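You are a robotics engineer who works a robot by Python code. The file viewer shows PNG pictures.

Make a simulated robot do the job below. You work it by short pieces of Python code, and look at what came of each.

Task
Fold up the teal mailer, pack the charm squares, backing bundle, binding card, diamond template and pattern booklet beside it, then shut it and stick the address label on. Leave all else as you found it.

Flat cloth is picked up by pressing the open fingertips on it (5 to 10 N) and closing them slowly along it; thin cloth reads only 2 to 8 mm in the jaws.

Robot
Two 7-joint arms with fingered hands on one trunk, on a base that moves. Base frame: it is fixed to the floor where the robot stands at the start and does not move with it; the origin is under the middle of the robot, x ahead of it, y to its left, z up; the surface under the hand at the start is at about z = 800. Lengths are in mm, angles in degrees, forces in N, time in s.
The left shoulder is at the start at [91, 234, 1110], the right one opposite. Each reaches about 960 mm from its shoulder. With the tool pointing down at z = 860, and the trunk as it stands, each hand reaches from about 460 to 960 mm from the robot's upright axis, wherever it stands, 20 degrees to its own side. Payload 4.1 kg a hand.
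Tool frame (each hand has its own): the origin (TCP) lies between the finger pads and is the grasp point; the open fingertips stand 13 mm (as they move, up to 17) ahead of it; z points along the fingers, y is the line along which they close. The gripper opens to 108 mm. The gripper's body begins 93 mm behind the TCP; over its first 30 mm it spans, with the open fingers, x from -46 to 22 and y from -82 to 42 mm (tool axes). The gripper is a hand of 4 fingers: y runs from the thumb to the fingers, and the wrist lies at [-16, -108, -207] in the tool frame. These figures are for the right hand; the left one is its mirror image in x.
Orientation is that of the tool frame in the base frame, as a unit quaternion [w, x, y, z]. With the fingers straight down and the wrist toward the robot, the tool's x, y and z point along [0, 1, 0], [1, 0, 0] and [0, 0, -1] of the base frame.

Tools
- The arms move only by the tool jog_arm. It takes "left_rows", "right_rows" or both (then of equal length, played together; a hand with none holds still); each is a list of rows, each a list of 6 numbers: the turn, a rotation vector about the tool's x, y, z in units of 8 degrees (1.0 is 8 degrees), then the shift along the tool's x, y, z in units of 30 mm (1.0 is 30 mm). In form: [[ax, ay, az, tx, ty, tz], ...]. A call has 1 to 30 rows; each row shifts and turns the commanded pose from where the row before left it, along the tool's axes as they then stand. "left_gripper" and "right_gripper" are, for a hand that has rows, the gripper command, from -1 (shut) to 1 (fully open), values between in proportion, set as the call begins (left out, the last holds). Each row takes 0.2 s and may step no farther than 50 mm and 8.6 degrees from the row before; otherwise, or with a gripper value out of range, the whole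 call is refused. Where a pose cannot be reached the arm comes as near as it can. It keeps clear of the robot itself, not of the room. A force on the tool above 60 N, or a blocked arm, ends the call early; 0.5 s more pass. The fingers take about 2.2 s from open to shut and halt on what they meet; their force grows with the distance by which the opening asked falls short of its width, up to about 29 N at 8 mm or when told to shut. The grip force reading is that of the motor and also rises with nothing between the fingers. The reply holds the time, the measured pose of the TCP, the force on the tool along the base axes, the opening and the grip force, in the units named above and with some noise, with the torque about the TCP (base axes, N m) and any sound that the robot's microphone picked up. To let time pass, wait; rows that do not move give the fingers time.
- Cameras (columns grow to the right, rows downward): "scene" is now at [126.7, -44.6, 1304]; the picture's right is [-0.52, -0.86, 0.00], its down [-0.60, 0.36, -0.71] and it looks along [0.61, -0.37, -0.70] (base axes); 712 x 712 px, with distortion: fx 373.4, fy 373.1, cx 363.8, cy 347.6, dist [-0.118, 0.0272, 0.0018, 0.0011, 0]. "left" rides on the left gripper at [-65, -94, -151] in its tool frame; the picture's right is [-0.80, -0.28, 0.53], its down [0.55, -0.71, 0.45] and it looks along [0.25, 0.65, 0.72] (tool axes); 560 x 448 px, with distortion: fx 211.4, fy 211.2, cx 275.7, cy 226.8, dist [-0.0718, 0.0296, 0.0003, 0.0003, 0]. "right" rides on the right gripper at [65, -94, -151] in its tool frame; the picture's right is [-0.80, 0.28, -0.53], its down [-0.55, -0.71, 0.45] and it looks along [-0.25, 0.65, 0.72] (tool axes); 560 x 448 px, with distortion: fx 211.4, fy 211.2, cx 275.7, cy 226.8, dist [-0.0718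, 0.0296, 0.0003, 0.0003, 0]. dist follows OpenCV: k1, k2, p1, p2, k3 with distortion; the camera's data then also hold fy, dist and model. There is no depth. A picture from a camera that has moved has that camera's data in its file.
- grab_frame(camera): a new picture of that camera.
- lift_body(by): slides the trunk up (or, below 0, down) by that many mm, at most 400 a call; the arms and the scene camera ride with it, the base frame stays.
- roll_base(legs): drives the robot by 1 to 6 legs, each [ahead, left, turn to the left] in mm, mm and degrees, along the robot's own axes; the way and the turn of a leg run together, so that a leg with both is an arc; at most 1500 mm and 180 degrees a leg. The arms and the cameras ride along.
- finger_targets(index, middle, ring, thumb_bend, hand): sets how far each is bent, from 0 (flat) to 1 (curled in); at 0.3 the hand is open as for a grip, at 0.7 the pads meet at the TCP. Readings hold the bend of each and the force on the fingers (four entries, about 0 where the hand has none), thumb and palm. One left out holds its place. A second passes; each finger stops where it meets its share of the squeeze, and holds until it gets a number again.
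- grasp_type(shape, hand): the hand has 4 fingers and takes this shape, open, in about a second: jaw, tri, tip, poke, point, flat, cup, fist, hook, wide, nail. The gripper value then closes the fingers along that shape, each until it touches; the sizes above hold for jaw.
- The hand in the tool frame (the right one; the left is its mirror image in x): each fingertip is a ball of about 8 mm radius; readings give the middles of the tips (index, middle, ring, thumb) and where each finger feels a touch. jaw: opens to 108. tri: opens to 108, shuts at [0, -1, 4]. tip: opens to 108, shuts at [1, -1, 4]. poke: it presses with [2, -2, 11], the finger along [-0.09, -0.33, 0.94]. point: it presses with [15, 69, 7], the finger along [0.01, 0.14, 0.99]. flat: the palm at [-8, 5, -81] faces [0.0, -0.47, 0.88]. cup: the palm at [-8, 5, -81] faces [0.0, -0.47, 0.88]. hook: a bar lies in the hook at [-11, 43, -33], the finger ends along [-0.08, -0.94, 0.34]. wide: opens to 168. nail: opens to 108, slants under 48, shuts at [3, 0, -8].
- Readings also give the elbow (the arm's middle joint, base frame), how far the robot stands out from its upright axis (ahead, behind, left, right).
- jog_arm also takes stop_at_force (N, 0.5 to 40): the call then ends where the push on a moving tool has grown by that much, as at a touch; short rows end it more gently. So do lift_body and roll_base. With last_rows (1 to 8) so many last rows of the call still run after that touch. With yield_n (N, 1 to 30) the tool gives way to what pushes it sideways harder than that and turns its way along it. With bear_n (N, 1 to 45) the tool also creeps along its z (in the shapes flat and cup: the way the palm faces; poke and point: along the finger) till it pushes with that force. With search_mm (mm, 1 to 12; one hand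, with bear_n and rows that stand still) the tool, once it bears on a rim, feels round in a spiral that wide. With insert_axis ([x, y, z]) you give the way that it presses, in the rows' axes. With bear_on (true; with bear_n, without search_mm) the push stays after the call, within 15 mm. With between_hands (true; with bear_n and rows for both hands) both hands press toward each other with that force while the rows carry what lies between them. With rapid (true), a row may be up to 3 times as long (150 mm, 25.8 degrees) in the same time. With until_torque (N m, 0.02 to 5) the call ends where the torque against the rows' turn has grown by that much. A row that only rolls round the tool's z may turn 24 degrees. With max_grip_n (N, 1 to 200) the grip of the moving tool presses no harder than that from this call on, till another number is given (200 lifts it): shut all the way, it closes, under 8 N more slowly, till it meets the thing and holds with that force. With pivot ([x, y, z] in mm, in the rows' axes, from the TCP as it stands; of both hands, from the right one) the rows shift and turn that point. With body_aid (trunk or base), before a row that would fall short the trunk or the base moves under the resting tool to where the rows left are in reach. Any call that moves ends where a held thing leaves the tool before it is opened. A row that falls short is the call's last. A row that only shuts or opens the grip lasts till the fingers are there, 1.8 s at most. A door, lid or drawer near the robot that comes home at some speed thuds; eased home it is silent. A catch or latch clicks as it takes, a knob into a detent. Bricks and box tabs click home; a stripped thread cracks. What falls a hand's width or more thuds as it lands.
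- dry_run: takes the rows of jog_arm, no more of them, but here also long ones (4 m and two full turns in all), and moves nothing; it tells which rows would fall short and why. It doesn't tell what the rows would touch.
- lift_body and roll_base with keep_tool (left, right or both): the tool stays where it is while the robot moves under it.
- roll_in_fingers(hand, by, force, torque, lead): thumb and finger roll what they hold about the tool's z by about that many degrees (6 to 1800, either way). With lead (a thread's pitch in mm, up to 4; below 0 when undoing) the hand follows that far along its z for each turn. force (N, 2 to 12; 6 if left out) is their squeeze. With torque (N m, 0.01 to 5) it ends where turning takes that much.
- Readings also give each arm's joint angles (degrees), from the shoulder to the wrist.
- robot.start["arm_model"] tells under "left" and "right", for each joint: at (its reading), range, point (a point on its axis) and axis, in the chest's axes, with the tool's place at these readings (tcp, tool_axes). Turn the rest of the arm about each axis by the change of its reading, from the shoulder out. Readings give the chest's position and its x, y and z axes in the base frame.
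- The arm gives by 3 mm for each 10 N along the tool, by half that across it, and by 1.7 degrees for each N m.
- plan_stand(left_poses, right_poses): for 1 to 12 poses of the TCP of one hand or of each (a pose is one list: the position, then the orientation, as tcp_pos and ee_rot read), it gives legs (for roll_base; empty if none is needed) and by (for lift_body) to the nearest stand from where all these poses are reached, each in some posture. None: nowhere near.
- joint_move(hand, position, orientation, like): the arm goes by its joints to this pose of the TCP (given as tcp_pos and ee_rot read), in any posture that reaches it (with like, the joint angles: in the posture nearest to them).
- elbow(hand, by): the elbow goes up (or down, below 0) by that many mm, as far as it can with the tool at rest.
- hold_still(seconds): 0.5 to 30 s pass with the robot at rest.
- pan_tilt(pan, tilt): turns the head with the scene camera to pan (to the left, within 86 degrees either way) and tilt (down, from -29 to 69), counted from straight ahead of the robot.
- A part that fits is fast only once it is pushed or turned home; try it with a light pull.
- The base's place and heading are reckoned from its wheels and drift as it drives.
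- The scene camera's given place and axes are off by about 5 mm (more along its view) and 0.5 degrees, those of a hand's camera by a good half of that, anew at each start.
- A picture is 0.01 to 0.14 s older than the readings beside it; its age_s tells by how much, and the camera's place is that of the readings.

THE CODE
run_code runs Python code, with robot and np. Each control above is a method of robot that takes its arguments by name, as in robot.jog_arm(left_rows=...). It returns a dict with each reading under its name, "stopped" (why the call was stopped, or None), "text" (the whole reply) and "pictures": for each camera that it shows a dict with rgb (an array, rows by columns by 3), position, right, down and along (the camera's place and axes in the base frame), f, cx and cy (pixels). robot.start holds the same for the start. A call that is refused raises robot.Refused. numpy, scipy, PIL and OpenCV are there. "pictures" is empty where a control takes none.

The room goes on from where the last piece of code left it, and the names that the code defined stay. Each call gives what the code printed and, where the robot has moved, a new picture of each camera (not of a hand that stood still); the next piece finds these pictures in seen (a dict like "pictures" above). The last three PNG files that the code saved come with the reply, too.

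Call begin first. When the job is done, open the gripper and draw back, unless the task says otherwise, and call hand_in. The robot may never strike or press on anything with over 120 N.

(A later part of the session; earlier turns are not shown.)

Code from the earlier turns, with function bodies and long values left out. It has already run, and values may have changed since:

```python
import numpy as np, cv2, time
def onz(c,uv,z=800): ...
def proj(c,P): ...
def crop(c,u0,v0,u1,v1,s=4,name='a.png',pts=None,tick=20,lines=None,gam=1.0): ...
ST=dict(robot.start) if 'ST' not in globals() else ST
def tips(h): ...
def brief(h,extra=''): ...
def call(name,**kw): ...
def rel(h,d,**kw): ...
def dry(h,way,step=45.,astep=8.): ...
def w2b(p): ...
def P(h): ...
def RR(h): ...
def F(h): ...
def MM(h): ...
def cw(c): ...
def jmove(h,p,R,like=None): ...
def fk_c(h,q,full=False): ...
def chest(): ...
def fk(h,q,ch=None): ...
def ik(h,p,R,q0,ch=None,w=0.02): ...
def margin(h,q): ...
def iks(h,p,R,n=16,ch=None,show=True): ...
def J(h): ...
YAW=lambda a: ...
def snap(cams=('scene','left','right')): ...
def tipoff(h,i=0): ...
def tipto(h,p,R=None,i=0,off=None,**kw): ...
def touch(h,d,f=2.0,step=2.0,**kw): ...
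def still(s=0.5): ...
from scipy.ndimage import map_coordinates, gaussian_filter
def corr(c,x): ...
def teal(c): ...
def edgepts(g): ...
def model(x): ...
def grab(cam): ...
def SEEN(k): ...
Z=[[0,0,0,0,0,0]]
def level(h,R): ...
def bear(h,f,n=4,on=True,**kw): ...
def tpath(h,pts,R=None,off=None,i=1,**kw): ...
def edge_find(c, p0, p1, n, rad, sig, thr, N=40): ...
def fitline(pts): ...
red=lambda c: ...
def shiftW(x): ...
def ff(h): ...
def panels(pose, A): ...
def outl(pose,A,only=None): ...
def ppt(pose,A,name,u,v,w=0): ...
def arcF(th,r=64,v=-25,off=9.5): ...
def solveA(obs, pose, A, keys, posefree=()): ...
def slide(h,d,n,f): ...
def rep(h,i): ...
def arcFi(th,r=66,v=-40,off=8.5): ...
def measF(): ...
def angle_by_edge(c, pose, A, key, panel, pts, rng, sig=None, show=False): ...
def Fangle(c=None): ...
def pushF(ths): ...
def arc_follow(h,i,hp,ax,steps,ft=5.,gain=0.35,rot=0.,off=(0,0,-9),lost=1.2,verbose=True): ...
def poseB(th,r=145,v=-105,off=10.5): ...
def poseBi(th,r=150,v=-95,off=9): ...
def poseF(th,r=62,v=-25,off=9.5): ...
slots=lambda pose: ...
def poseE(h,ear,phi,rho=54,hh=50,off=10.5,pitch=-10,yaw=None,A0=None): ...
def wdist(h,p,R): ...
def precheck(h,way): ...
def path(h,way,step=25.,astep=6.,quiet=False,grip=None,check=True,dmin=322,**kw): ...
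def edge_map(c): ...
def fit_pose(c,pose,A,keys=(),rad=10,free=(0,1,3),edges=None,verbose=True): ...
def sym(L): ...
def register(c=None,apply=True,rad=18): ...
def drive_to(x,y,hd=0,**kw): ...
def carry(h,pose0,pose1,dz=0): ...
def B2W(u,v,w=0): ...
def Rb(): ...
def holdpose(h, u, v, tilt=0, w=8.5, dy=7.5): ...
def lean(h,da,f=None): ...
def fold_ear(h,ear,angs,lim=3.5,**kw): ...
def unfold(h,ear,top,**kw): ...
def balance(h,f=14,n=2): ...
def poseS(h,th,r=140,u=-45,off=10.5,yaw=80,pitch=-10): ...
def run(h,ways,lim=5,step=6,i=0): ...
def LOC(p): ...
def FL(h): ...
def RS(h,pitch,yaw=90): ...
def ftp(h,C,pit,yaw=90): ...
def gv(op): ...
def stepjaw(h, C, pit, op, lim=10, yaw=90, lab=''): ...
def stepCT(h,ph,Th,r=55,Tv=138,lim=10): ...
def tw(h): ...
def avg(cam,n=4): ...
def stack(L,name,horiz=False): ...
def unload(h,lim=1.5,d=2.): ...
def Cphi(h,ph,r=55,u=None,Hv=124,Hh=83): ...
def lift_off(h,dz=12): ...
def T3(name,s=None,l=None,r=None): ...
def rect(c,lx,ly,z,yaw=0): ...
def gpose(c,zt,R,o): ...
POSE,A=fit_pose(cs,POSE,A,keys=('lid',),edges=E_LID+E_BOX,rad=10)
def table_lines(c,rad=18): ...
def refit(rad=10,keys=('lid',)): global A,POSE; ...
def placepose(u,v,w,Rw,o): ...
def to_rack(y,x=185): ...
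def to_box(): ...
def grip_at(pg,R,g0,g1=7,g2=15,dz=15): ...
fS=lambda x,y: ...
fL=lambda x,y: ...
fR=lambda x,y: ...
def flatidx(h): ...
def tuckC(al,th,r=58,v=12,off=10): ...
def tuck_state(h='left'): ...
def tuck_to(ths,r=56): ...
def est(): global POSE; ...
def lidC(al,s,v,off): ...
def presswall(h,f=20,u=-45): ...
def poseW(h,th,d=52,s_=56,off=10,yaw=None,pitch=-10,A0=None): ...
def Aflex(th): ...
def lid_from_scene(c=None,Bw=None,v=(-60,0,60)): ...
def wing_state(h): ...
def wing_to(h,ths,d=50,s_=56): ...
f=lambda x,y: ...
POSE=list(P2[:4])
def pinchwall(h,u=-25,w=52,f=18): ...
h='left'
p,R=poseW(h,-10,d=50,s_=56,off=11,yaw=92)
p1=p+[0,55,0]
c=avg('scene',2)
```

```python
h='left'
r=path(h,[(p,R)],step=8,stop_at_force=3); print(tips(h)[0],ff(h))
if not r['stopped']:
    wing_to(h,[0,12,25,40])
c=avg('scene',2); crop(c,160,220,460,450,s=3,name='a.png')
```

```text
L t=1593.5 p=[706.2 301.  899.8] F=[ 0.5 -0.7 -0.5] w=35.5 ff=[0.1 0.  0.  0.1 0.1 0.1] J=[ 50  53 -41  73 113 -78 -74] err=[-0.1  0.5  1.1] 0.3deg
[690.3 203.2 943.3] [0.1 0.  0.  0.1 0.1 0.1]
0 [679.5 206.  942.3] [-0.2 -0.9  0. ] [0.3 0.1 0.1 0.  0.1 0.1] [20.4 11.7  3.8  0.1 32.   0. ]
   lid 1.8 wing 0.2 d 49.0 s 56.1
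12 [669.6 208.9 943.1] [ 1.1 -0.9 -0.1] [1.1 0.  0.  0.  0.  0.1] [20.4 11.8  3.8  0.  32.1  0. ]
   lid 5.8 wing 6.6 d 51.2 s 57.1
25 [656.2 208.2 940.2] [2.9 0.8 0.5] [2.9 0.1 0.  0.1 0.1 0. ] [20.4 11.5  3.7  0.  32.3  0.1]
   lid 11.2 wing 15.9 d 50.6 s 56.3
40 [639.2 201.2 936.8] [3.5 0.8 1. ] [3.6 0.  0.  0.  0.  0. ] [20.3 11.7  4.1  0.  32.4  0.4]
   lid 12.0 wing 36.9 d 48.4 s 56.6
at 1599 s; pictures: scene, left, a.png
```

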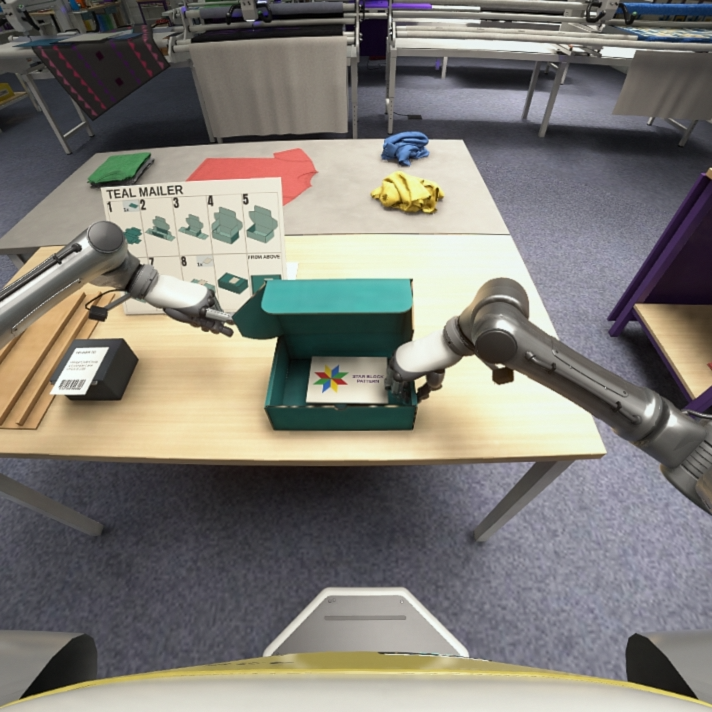

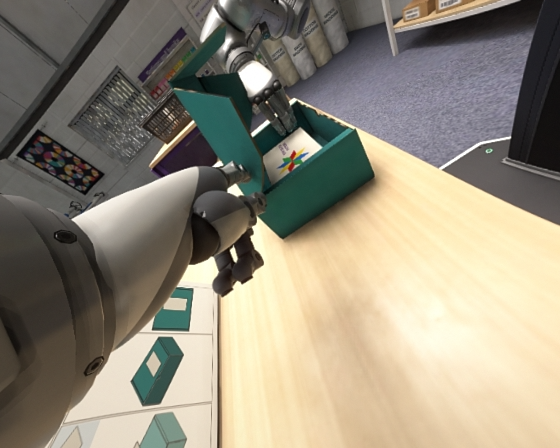

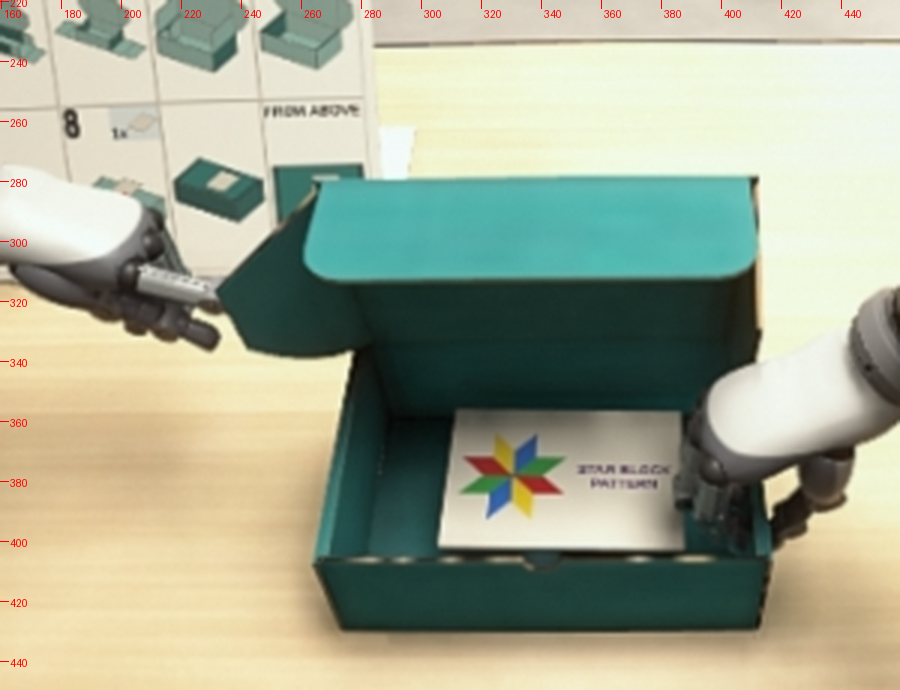

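```python
wing_to(h,[55,70,85,97,107])
c=avg('scene',2); crop(c,160,220,460,450,s=3,name='a.png')
```

```text
55 [625.  193.2 931.4] [2.2 1.7 0.5] [3.  0.  0.  0.  0.  0.1] [20.1 11.7  4.   0.  32.2  0. ]
   lid 12.0 wing 55.6 d 50.8 s 54.3
70 [615.1 182.6 932. ] [ 1.3  1.8 -0.4] [2.1 0.1 0.  0.  0.  0. ] [20.1 11.5  4.1  0.1 32.3  0. ]
   lid 10.2 wing 71.7 d 53.7 s 55.5
85 [612.1 169.1 933.2] [1.3 2.8 0.6] [2.2 0.  0.  0.  0.1 0. ] [20.1 11.3  3.9  0.1 33.1  0. ]
   lid 9.0 wing 86.7 d 52.6 s 56.0
97 [612.2 159.6 931.9] [0.9 2.7 0.9] [2.  0.1 0.1 0.  0.  0. ] [20.1 11.2  4.   0.  33.1  0.1]
   lid 7.5 wing 97.0 d 52.9 s 53.4
107 [615.6 152.4 932.5] [-0.3  2.  -1.1] [2.  0.  0.  0.1 0.1 0. ] [20.1 11.2  3.9  0.1 33.1  0. ]
   lid 5.5 wing 105.2 d 51.3 s 51.7
at 1604 s; pictures: scene, left, a.png
```

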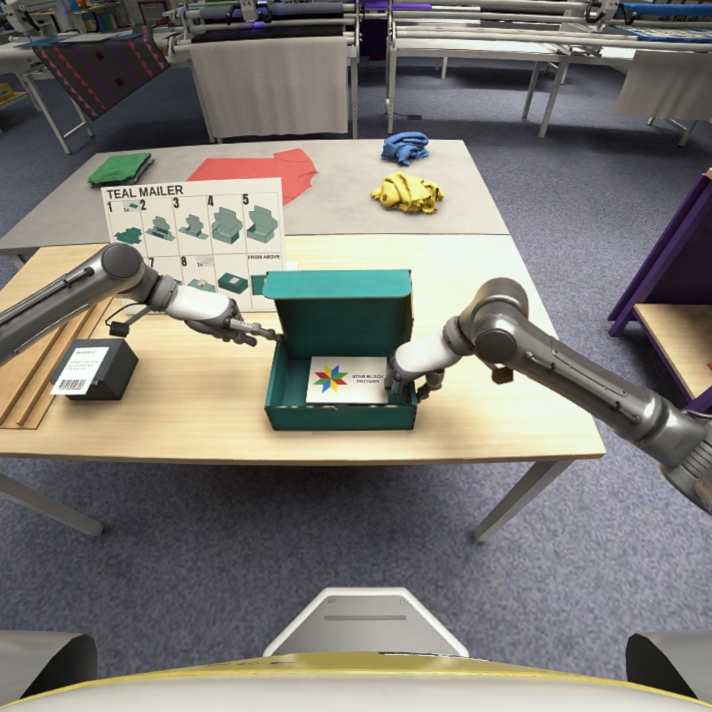

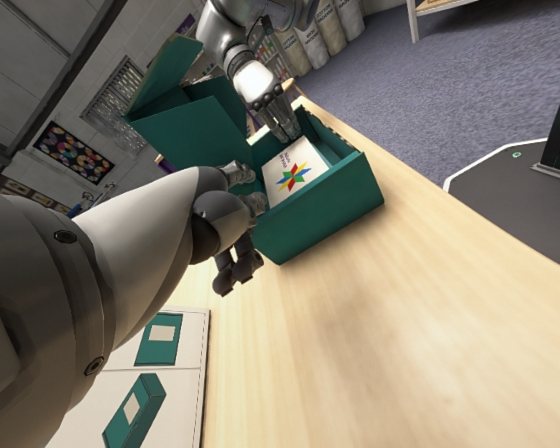

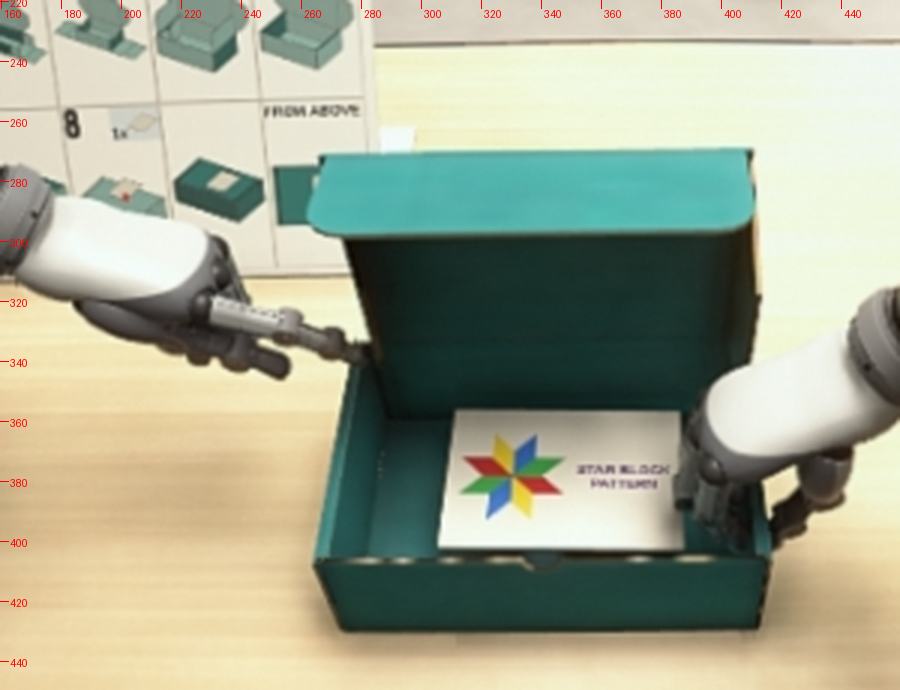

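```python
wing_to(h,[117,124,128]); still(1.0)
wing_to(h,[115,104,98,93,88,80])
c=avg('scene',3); crop(c,220,240,460,450,s=4,name='a.png',gam=0.6)
```

```text
117 [615.6 142.6 936.8] [-1.3  2.5  0.1] [2.  0.1 0.  0.  0.1 0.1] [20.2 11.3  3.8  0.1 33.1  0.1]
   lid 2.2 wing 114.1 d 55.8 s 52.9
124 [622.7 137.  940.3] [-0.8  1.3 -0.1] [1.9 0.  0.  0.  0.1 0. ] [21.  11.   3.3  0.  32.9  0.1]
   lid -0.8 wing 121.4 d 53.4 s 53.6
128 [628.7 133.6 942.2] [-1.5  0.1 -0.5] [2.2 0.  0.  0.1 0.  0. ] [21.2 10.7  3.2  0.  32.9  0. ]
   lid -2.5 wing 127.1 d 50.7 s 54.3
115 [626.6 142.6 945.7] [-1.2  1.4  0.6] [1.3 0.1 0.  0.  0.  0.1] [21.4 10.7  3.3  0.  32.8  0. ]
   lid -3.0 wing 116.8 d 49.9 s 57.2
104 [624.8 153.5 946.5] [ 0.2  1.7 -0.2] [0.9 0.1 0.1 0.  0.1 0. ] [21.5 10.8  3.2  0.  32.5  0. ]
   lid -1.5 wing 104.8 d 48.3 s 59.2
98 [623.3 158.6 943.5] [-0.6 -0.3  0.2] [0.4 0.  0.  0.  0.1 0. ] [21.5 10.8  3.2  0.1 32.5  0.1]
   lid -0.2 wing 98.8 d 48.4 s 57.3
93 [622.6 164.  943. ] [-0.2 -0.1 -0.3] [0.4 0.  0.  0.  0.  0. ] [21.7 10.8  3.2  0.  32.5  0. ]
   lid -0.2 wing 92.4 d 49.6 s 56.8
88 [622.2 167.7 939.8] [-0.3  0.6 -0.3] [0.1 0.1 0.  0.  0.  0.1] [21.7 10.8  3.3  0.  32.5  0. ]
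   lid -0.2 wing 88.2 d 50.6 s 53.6
80 [624.9 173.5 943.4] [ 0.4 -0.5 -0.1] [0.  0.  0.1 0.1 0.  0.1] [21.5 10.8  3.2  0.  32.5  0.1]
   lid -0.2 wing 81.3 d 49.6 s 57.2
at 1613 s; pictures: scene, left, a.png
```

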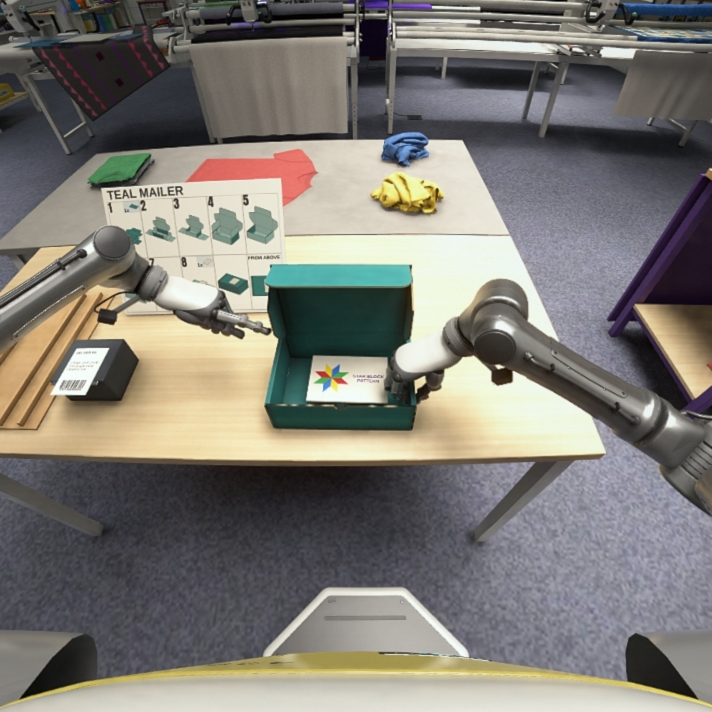

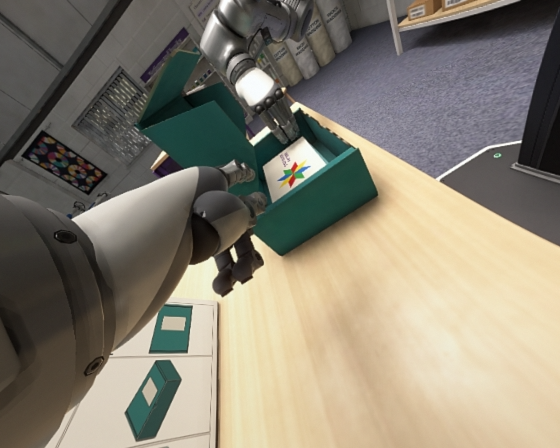

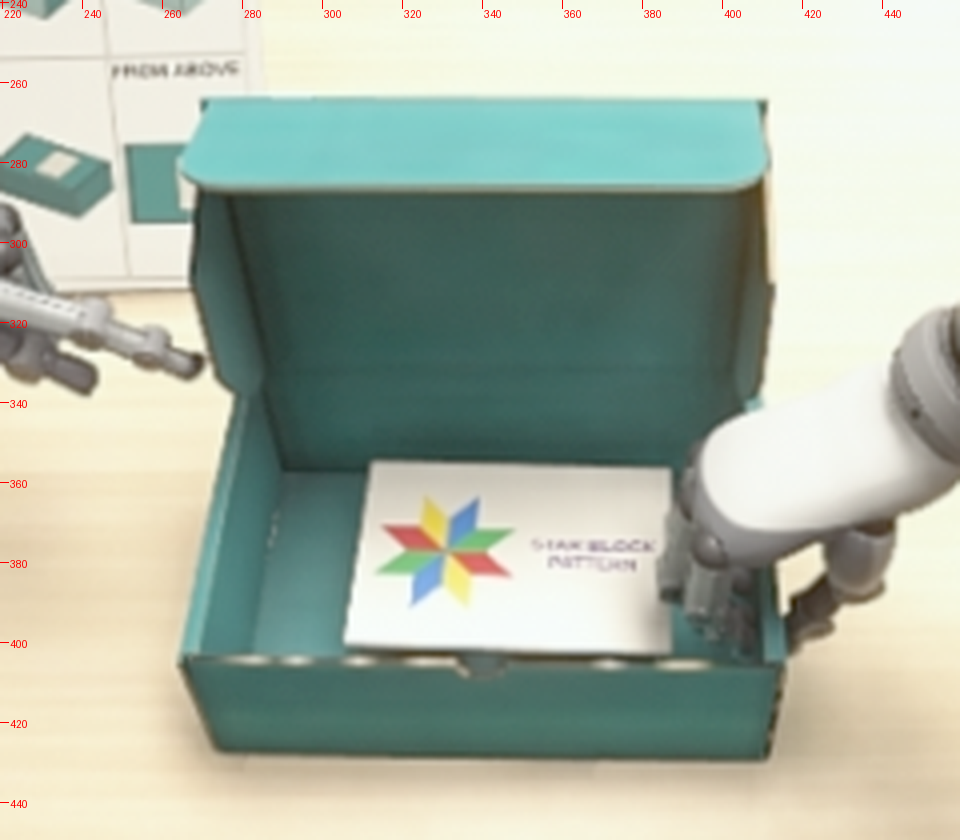

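```python
A['wL']=88
pn=panels(POSE,A)
for k in ['F','lid','wL','wR','tuck','B']:
    print(k, np.round(np.array(pn[k][2]),0).tolist())
o=outl(POSE,A,['F','lid','wL','wR','tuck'])
print(type(o), len(o), np.array(o[0]).shape)
crop(c,250,250,430,440,s=5,name='a.png',gam=0.6,lines=o)
crop(c,250,250,430,440,s=5,name='b.png',gam=0.6,tick=10)
```

```text
F [[-84.0, 124.0, 0.0], [-166.0, 124.0, 0.0], [-166.0, -124.0, 0.0], [-84.0, -124.0, 0.0]]
lid [[168.0, 117.0, 0.0], [332.0, 117.0, 0.0], [332.0, -117.0, 0.0], [168.0, -117.0, 0.0]]
wL [[168.0, 117.0, 0.0], [176.0, 138.0, 0.0], [190.0, 157.0, 0.0], [213.0, 176.0, 0.0], [239.0, 190.0, 0.0], [298.0, 190.0, 0.0], [323.0, 117.0, 0.0]]
wR [[168.0, -117.0, 0.0], [176.0, -138.0, 0.0], [190.0, -157.0, 0.0], [213.0, -176.0, 0.0], [239.0, -190.0, 0.0], [298.0, -190.0, 0.0], [323.0, -117.0, 0.0]]
tuck [[332.0, 111.0, 0.0], [392.0, 111.0, 0.0], [403.0, 106.0, 0.0], [407.0, 95.0, 0.0], [407.0, -95.0, 0.0], [403.0, -106.0, 0.0], [392.0, -111.0, 0.0], [332.0, -111.0, 0.0]]
B [[84.0, 124.0, 0.0], [168.0, 124.0, 0.0], [168.0, -124.0, 0.0], [84.0, -124.0, 0.0]]
<class 'list'> 5 (5, 3)
at 1613 s; pictures: a.png, b.png
```

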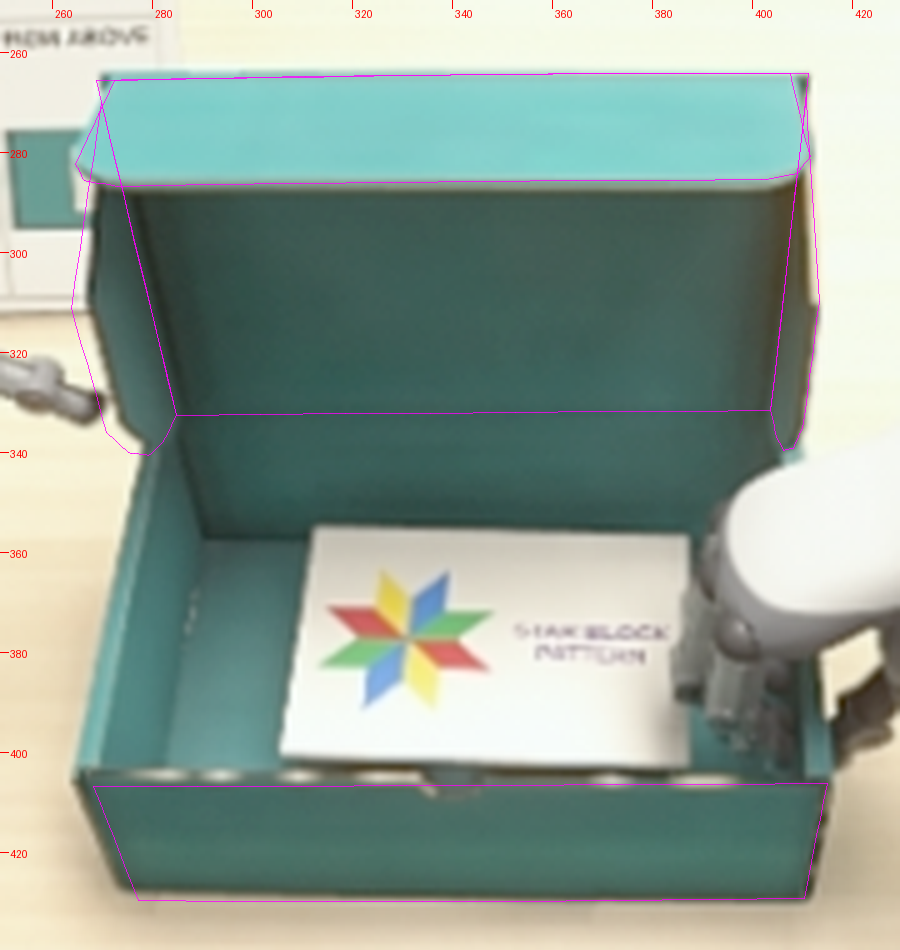

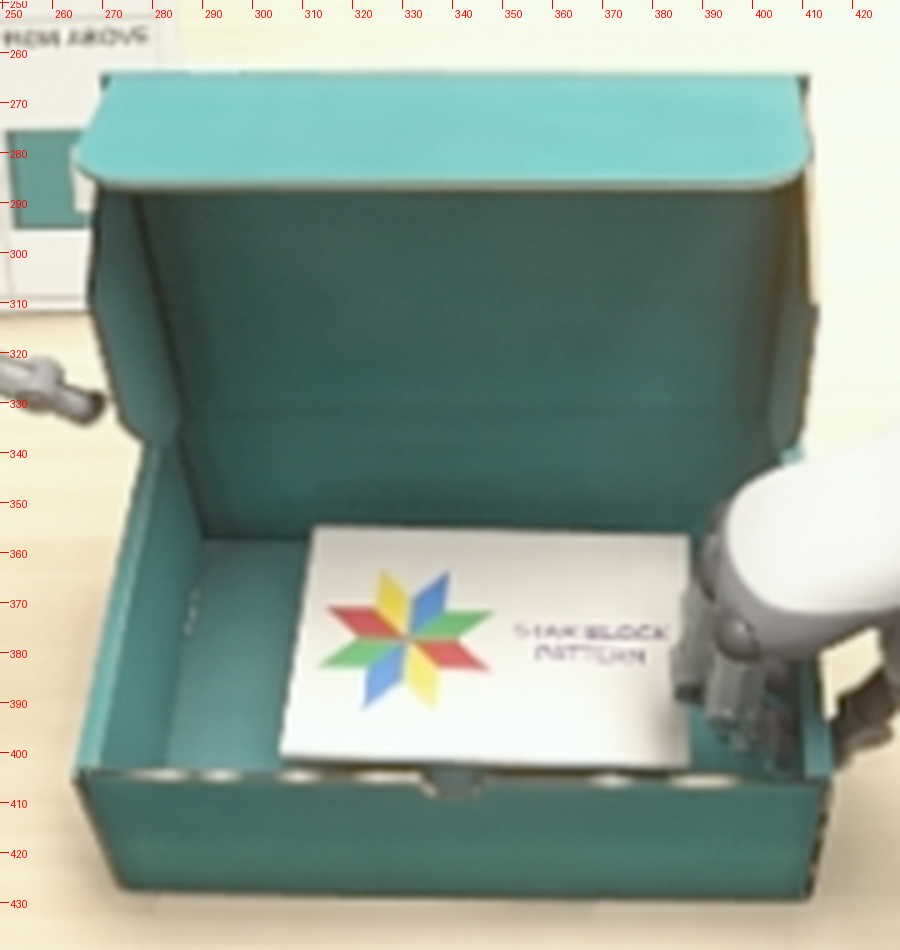

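```python
obs=[(c,'lid',(332,117),(270,264.5)),(c,'lid',(332,-117),(411.2,264.7)),(c,'F',(-84,128),(273.2,427.5)),(c,'F',(-84,-128),(412,429)),(c,'F',(-166,128),(264.6,404.3)),(c,'F',(-166,-128),(416,406)),(c,'wL',(298,190),(267.3,309)),(c,'wR',(298,-190),(412.7,311))]
r=solveA(obs,POSE,A,['lid','wL','wR'],posefree=(0,1,3)); print(r)
cl=avg('left',3); crop(cl,120,30,400,280,s=4,name='a.png',gam=0.7,tick=10)
```

```text
{'lid': 0.0, 'wL': 92.6, 'wR': 90.3} [590.3  41.2 802.   -1.3   0.    0. ] res [-0.4 -0.3  0.4 -0.3  0.9 -0.2 -0.9  0.3  0.3 -0.1 -0.3  0.2  0.   0.7  0.  -0.5]
([np.float64(590.2730290366937), np.float64(41.19192427863796), 802, np.float64(-1.2632676743746136), 0, 0], {'F': 90.5, 'B': 90.0, 'lid': np.float64(0.016267753770317632), 'eFR': 90, 'eBR': 90, 'eBL': 90, 'eFL': 90, 'oL': 90, 'sL': 90, 'iL': 90, 'oR': 90, 'sR': 90, 'iR': 90, 'tuck': np.float64(77.13667953512397), 'wR': np.float64(90.26721441978594), 'wL': np.float64(92.60407300905797)})
at 1613 s; pictures: a.png
```

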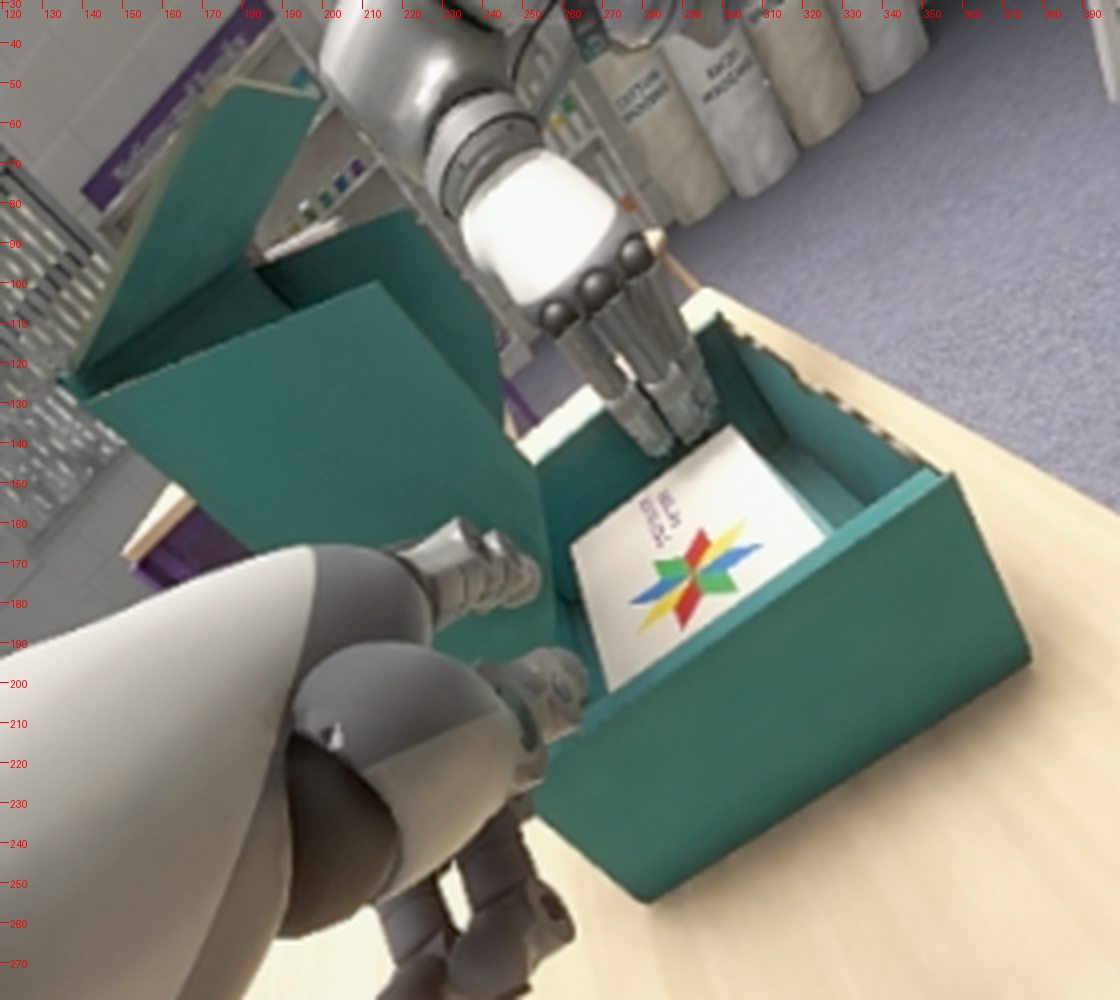

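```python
POSE,A=r[0],r[1]
rel('left',[-10,50,20],step=15,stop_at_force=4)
h='right'
unload(h)
call('jog_arm',right_rows=Z*6,right_gripper=gv(32)); still(0.8); brief(h)
lift_off(h,12)
rel(h,[0,0,65],step=10,stop_at_force=4)
rel(h,[0,-120,10],step=20,stop_at_force=4)
call('grasp_type',shape='poke',hand='right')
call('grasp_type',shape='poke',hand='left'); still(1.5)
print(ST['left_fingertips'],ST['right_fingertips'])
c=avg('scene',3); crop(c,250,250,430,440,s=5,name='a.png',gam=0.6,tick=10,lines=outl(POSE,A,['F','lid','wL','wR','tuck']))
```

```text
L t=1615.9 p=[628.1 321.7 919.3] F=[ 0.3  1.2 -0.1] w=35.4 ff=[0.  0.1 0.  0.1 0.  0. ] J=[ 40  65 -37  94 117 -72 -67] err=[-0.   0.8  0. ] 0.0deg
R t=1620.4 p=[539.5 -85.5 853.8] F=[-0.3  1.7 -0.2] w=5.9 ff=[20.9  9.9  2.8  0.  27.   0. ] J=[ 32  41 -43 120  71 -73 -26] 
R t=1623.6 p=[538.8 -85.9 854.3] F=[-0.6  0.3  0.4] w=33.6 ff=[0.  0.1 0.  0.  0.  0.1] J=[ 32  41 -43 121  71 -73 -26] 
R t=1624.8 p=[538.5 -85.2 868.3] F=[-0.2  0.3  0.4] w=33.6 ff=[0.  0.  0.1 0.1 0.  0. ] J=[ 33  42 -42 122  72 -74 -25] err=[-0.3  0.7  2. ] 0.0deg
R t=1627.8 p=[538.5 -82.9 931.3] F=[ 0.2  0.1 -0.2] w=33.6 ff=[0.  0.  0.  0.1 0.1 0. ] J=[ 38  44 -38 126  77 -78 -19] err=[-0.   2.3 -2. ] 0.0deg
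R t=1633.2 p=[ 539.3 -205.   942. ] F=[-0.2 -0.6 -0.1] w=33.6 ff=[0.  0.1 0.  0.  0.  0. ] J=[ 31  57 -27 125  91 -78 -33] err=[ 0.7 -2.1  0.7] 0.0deg
[[-3.0, -0.4, 2.9], [10.0, -2.9, -51.1], [26.2, -7.4, -59.3], [-6.3, -4.3, -44.1]] [[3.3, 0.0, 2.3], [-9.4, -4.4, -51.2], [-26.8, -7.3, -60.1], [5.7, -3.3, -43.5]]
at 1637 s; pictures: scene, right, left, a.png
```

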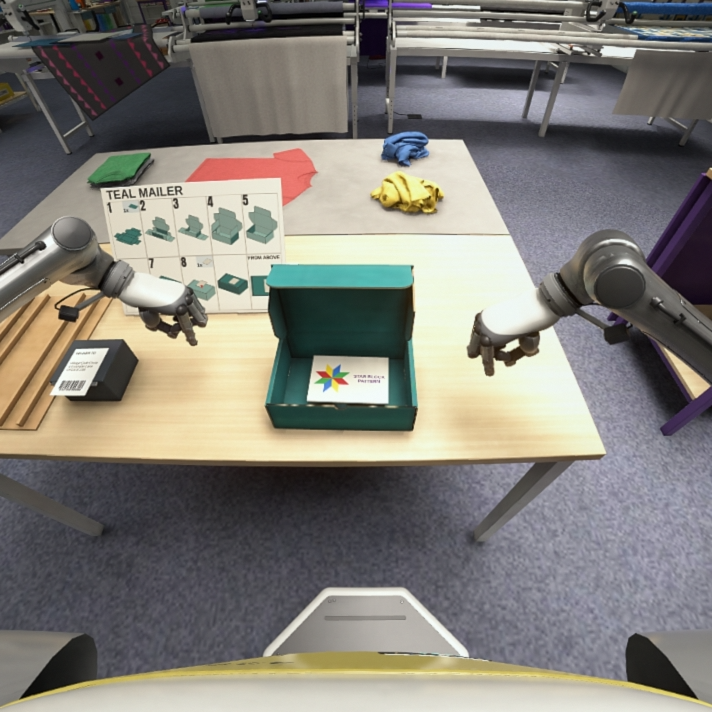

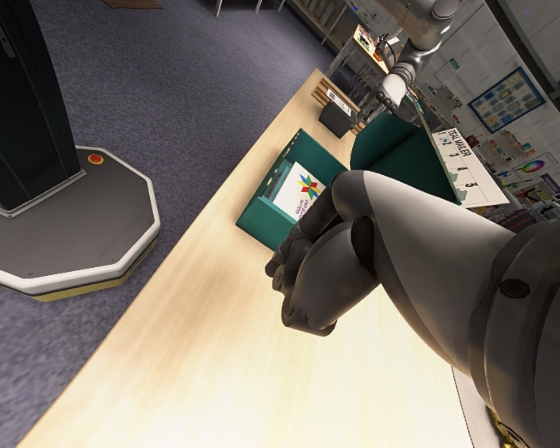

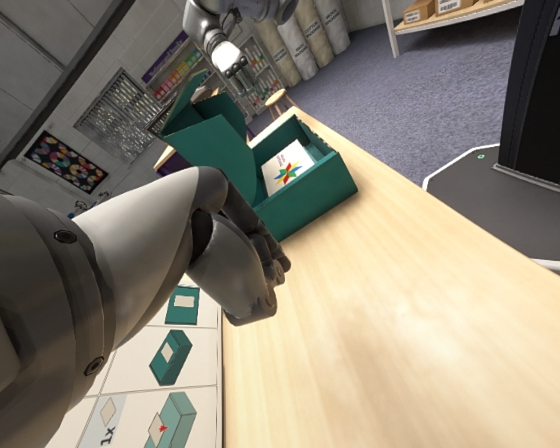

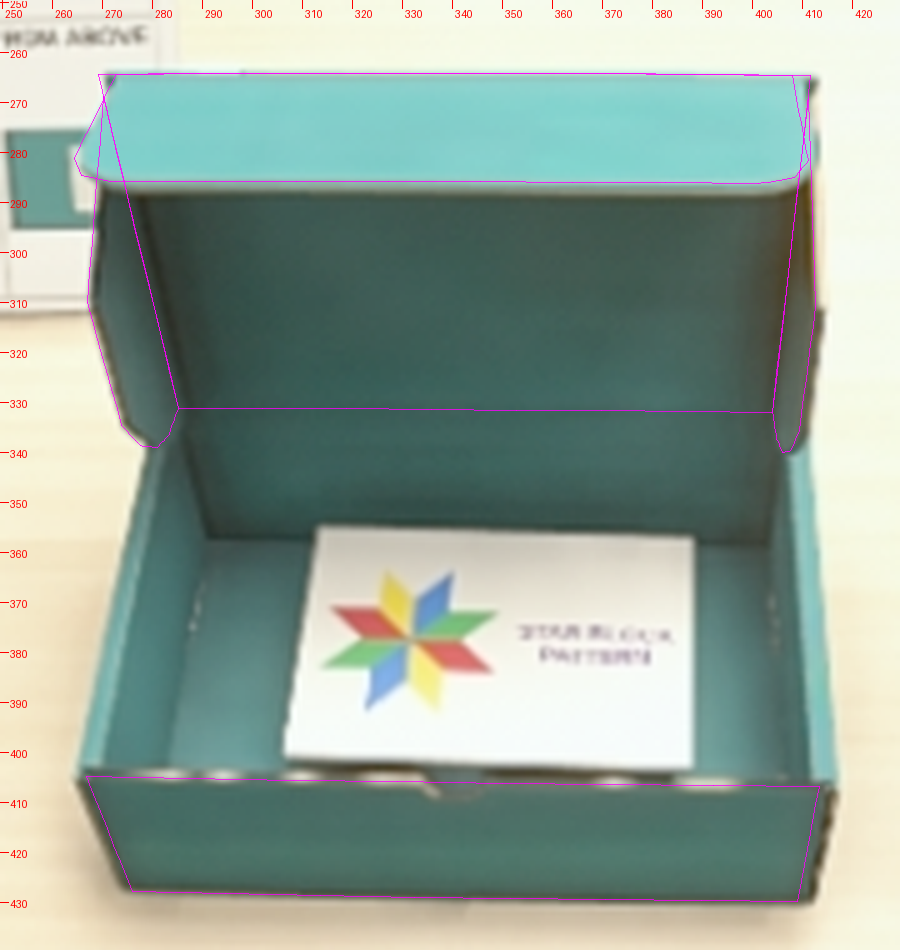

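```python
from scipy.optimize import least_squares
def boxfit(c=None,update=True,rng=14,quiet=False):
    global POSE
    c=c or avg('scene',2); G=c['rgb'][...,0].astype(float)
    def W(p,u,v,w): 
        a=np.radians(p[2]); return np.array([p[0]+u*np.cos(a)-v*np.sin(a),p[1]+u*np.sin(a)+v*np.cos(a),802+w])
    p0=np.array([POSE[0],POSE[1],POSE[3]],float)
    samples=[((-85.5,v,-1.5),(0,1,0),(-1,0,0)) for v in np.linspace(-115,115,9)]+[((-85.5,s*129,w),(0,0,1),(0,s,0)) for s in(1,-1) for w in(12,30,50,65)]
    obs=[]
    for q,t,n in samples:
        a=proj(c,np.array([W(p0,*q),W(p0,*(np.array(q)+5*np.array(t))),W(p0,*(np.array(q)+5*np.array(n)))]))
        tt=(a[1]-a[0]); tt/=np.linalg.norm(tt); nn=np.array([-tt[1],tt[0]]); nn*=np.sign(nn@(a[2]-a[0]))
        ss=np.arange(rng,-rng,-0.25); uv=a[0]+ss[:,None]*nn; pr=map_coordinates(G,[uv[:,1],uv[:,0]],order=1)
        k=np.where(pr<0.5*(np.percentile(pr,85)+np.percentile(pr,10)))[0]
        if len(k) and k[0]>2 and np.ptp(pr)>60: obs.append((q,uv[k[0]],nn))
    f=lambda p:np.array([(proj(c,np.array([W(p,*q)]))[0]-uv)@nn for q,uv,nn in obs])
    r=least_squares(f,p0,loss='soft_l1',f_scale=0.4)
    if not quiet: print('box',r.x.round(1),'n',len(obs),'res',np.abs(r.fun).max().round(1))
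    if update: POSE=[r.x[0],r.x[1],802,r.x[2]]
    return r.x
boxfit(c,update=False)
obs=[(c,'lid',(332,117),(270.8,264.6)),(c,'lid',(332,-117),(412.8,265.2)),(c,'F',(-84,128),(274,427.5)),(c,'F',(-84,-128),(412.5,430)),(c,'F',(-166,128),(264.8,404.3)),(c,'F',(-166,-128),(416.8,406.8)),(c,'wL',(298,190),(268,309)),(c,'wR',(298,-190),(413.8,311.5))]
r=solveA(obs,POSE,A,['lid','wL','wR'],posefree=(0,1,3)); POSE,A=r
h='left'; R=RS(h,0,80)
def pokeL(al,s,v=5,off=9.5,R=None):
    R=RS('left',0,80) if R is None else R
    return lidC(al,s,v,off)-R@tipoff('left',0),R
p,R=pokeL(0,152,off=17)
way=[(P(h)+[-10,0,190],R),(p+[0,0,70],R),(p,R)]
print(dry(h,way)['text'][:60], wdist(h,p,R))
path(h,way[:1],step=25,stop_at_force=4); path(h,way[1:2],step=25,stop_at_force=4); print(LOC(tips(h)[0]))
```

```text
box [590.3  39.8  -1.4] n 17 res 0.5
{'lid': 0.0, 'wL': 92.5, 'wR': 90.3} [590.4  39.5 802.   -1.6   0.    0. ] res [-0.2 -0.5  0.2 -0.3  0.6 -0.1 -0.8  0.2  0.5  0.  -0.4  0.3  0.   0.8  0.  -0.3]
every row is in reach
left fingertips at the last pose, as now bent (base frame): [[447.0, -545.0, 1038.0], [461.0, -544.0, 1092.0], [478.0, -543.0, 1101.0], [445.0, -542.0, 1085.0]]
every row is in reach
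left fingertips at the last pose, as n 573.0288207581337
L t=1645.8 p=[ 618.1  321.7 1108.3] F=[-0.5 -0.1 -0.5] w=0.0 ff=[0.  0.  0.  0.1 0.  0.1] J=[ 55  76 -34 107 116 -78 -39] err=[ 0.3 -0.3 -0.7] 0.2deg
L t=1658.5 p=[ 695.2   41.4 1111.8] F=[-0.8 -0.2  0.5] w=0.0 ff=[0.  0.  0.  0.1 0.1 0.1] J=[ 76  44 -50  97  97 -73 -15] err=[ 0.7 -0.3  0.9] 0.3deg
[101.8   4.7 306.9]
at 1659 s; pictures: scene, left
```

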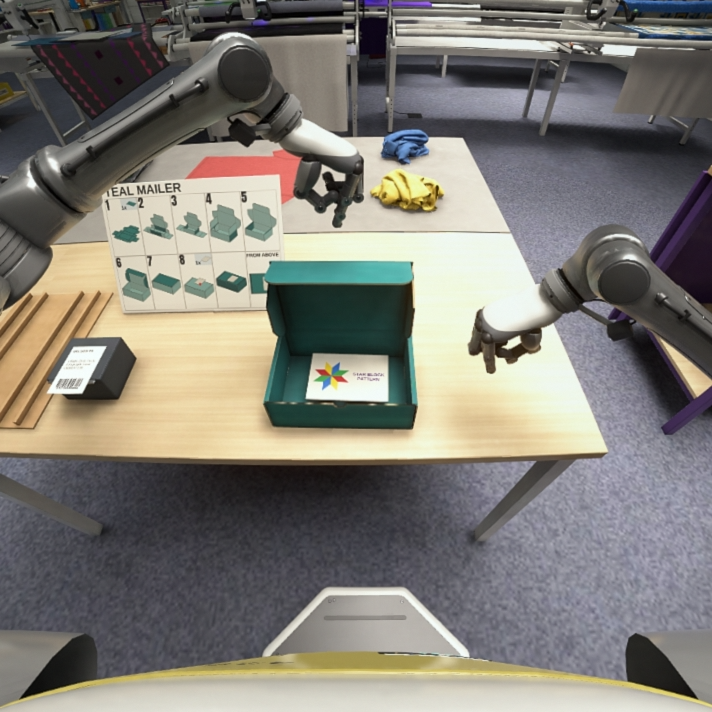

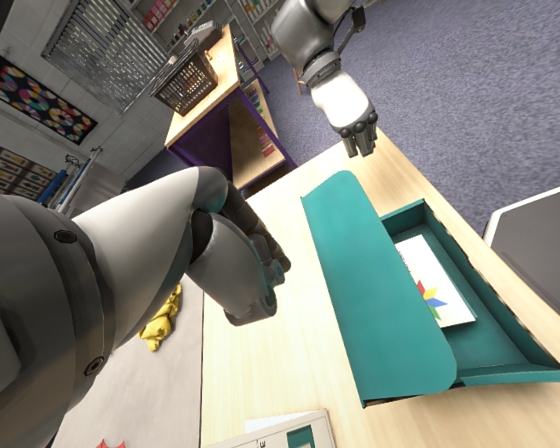

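```python
h='left'
p,R=pokeL(0,156,off=17)
r=path(h,[(p,R)],step=10,stop_at_force=3)
def lid_state(h='left'):
    q=LOC(tips(h)[0]); d=np.array([84-q[0],q[2]-84]); L=np.hypot(*d); al=np.degrees(np.arctan2(d[0],d[1])+np.arcsin(9.5/L)); print('   al %.1f s %.1f'%(al,L)); return al
if not r['stopped']:
  for al,s in [(2,156),(7,154.5),(12,153),(18,151),(25,149)]:
    ok=run(h,[(al,pokeL(al,s))],lim=5,step=5); x=boxfit(update=False); lid_state()
    if not ok or np.hypot(x[0]-POSE[0],x[1]-POSE[1])>6: break
c=avg('scene',3); crop(c,250,250,430,440,s=5,name='a.png',gam=0.6,tick=10)
```

```text
L t=1661.5 p=[ 694.3   41.2 1045.5] F=[-0.2 -0.1  0.1] w=0.0 ff=[0.  0.  0.1 0.1 0.  0. ] J=[ 70  43 -52  99  92 -69 -16] err=[-0.1 -0.5  0.6] 0.5deg
2 [ 679.2   40.9 1040.3] [ 0.3 -0.3  0. ] [0.2 0.  0.  0.  0.  0. ] [0.1 0.1 0.  0.1 0.  0. ]
box [590.3  39.9  -1.4] n 17 res 0.4
   al 1.8 s 154.4
7 [ 665.1   43.4 1039.6] [0.5 0.8 0.1] [0.6 0.  0.  0.  0.  0. ] [0.  0.  0.1 0.1 0.2 0.1]
box [590.5  39.9  -1.5] n 17 res 0.3
   al 7.1 s 153.9
12 [ 653.7   42.  1040.8] [ 0.8 -0.3  1.1] [0.9 0.  0.  0.  0.  0.1] [0.1 0.1 0.  0.  0.1 0.1]
box [590.3  39.9  -1.4] n 17 res 0.3
   al 11.1 s 156.2
18 [ 637.3   43.3 1031.3] [ 0.9 -0.1  0.8] [1.8 0.1 0.  0.  0.1 0. ] [0.  0.  0.  0.1 0.  0. ]
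box [590.3  39.8  -1.4] n 17 res 0.4
   al 18.0 s 150.0
25 [ 619.4   42.5 1024.6] [ 1.7 -0.2  2. ] [2.  0.1 0.  0.1 0.  0. ] [0.  0.  0.1 0.1 0.  0. ]
box [590.6  39.9  -1.5] n 17 res 0.4
   al 25.3 s 149.1
at 1667 s; pictures: scene, left, a.png
```

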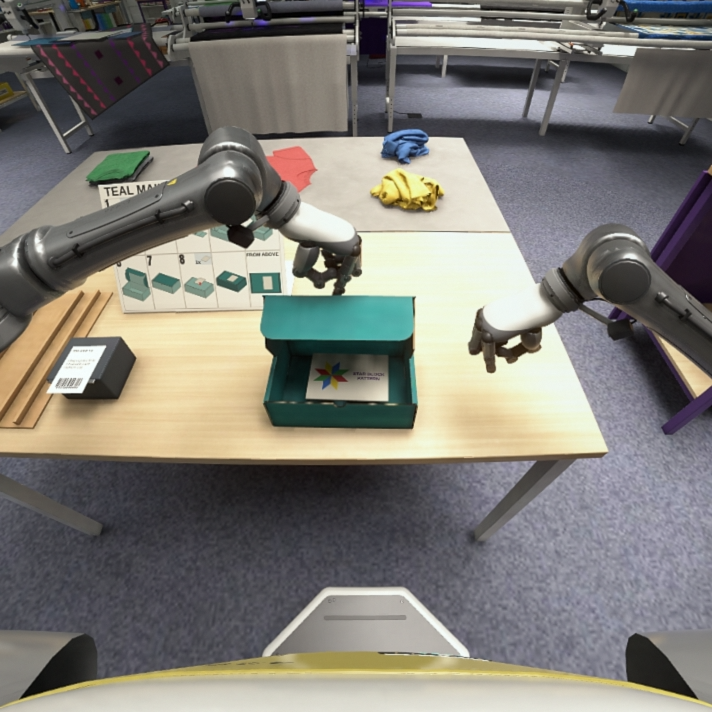

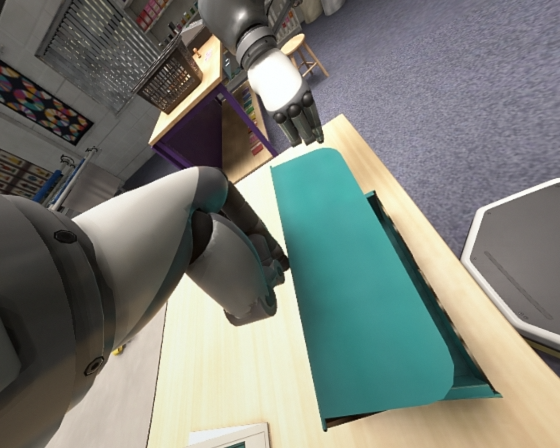

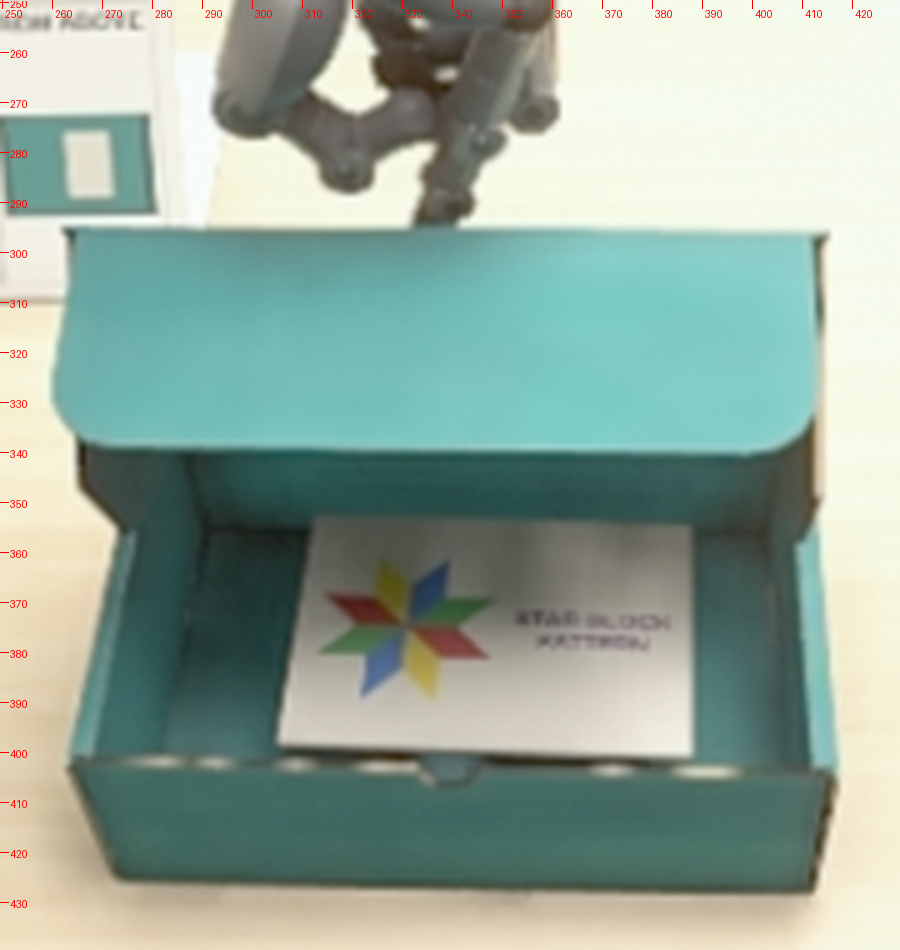

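```python
for al,s in [(31,148),(37,147),(44,146),(50,145)]:
    ok=run(h,[(al,pokeL(al,s))],lim=3,step=5); x=boxfit(update=False); lid_state()
    if not ok or np.hypot(x[0]-POSE[0],x[1]-POSE[1])>6: break
c=avg('scene',3); crop(c,250,270,430,440,s=5,name='a.png',gam=0.6,tick=10)
cr=avg('right',3); crop(cr,220,80,440,280,s=4,name='b.png',gam=0.6,tick=20)
```

```text
31 [ 606.7   45.  1018.8] [ 0.5 -0.1  1. ] [1.7 0.1 0.  0.1 0.  0. ] [0.  0.  0.  0.1 0.1 0.1]
box [590.4  39.7  -1.5] n 17 res 0.3
   al 30.7 s 149.1
37 [ 593.    45.8 1009.6] [1.1 1.4 1.3] [1.5 0.  0.1 0.  0.  0. ] [0.  0.  0.1 0.  0.  0. ]
box [590.3  39.9  -1.5] n 17 res 0.3
   al 37.1 s 148.1
44 [580.3  42.2 995.8] [1.8 0.4 1.5] [2.  0.  0.  0.  0.  0.1] [0.1 0.  0.1 0.1 0.1 0. ]
box [590.1  39.9  -1.4] n 17 res 0.3
   al 44.4 s 144.6
50 [568.1  47.  988. ] [ 1.1 -0.5  1.5] [1.9 0.  0.  0.  0.  0. ] [0.1 0.1 0.1 0.  0.1 0. ]
box [589.8  40.1  -1.4] n 17 res 0.3
   al 49.9 s 147.4
at 1672 s; pictures: scene, left, a.png, b.png
```

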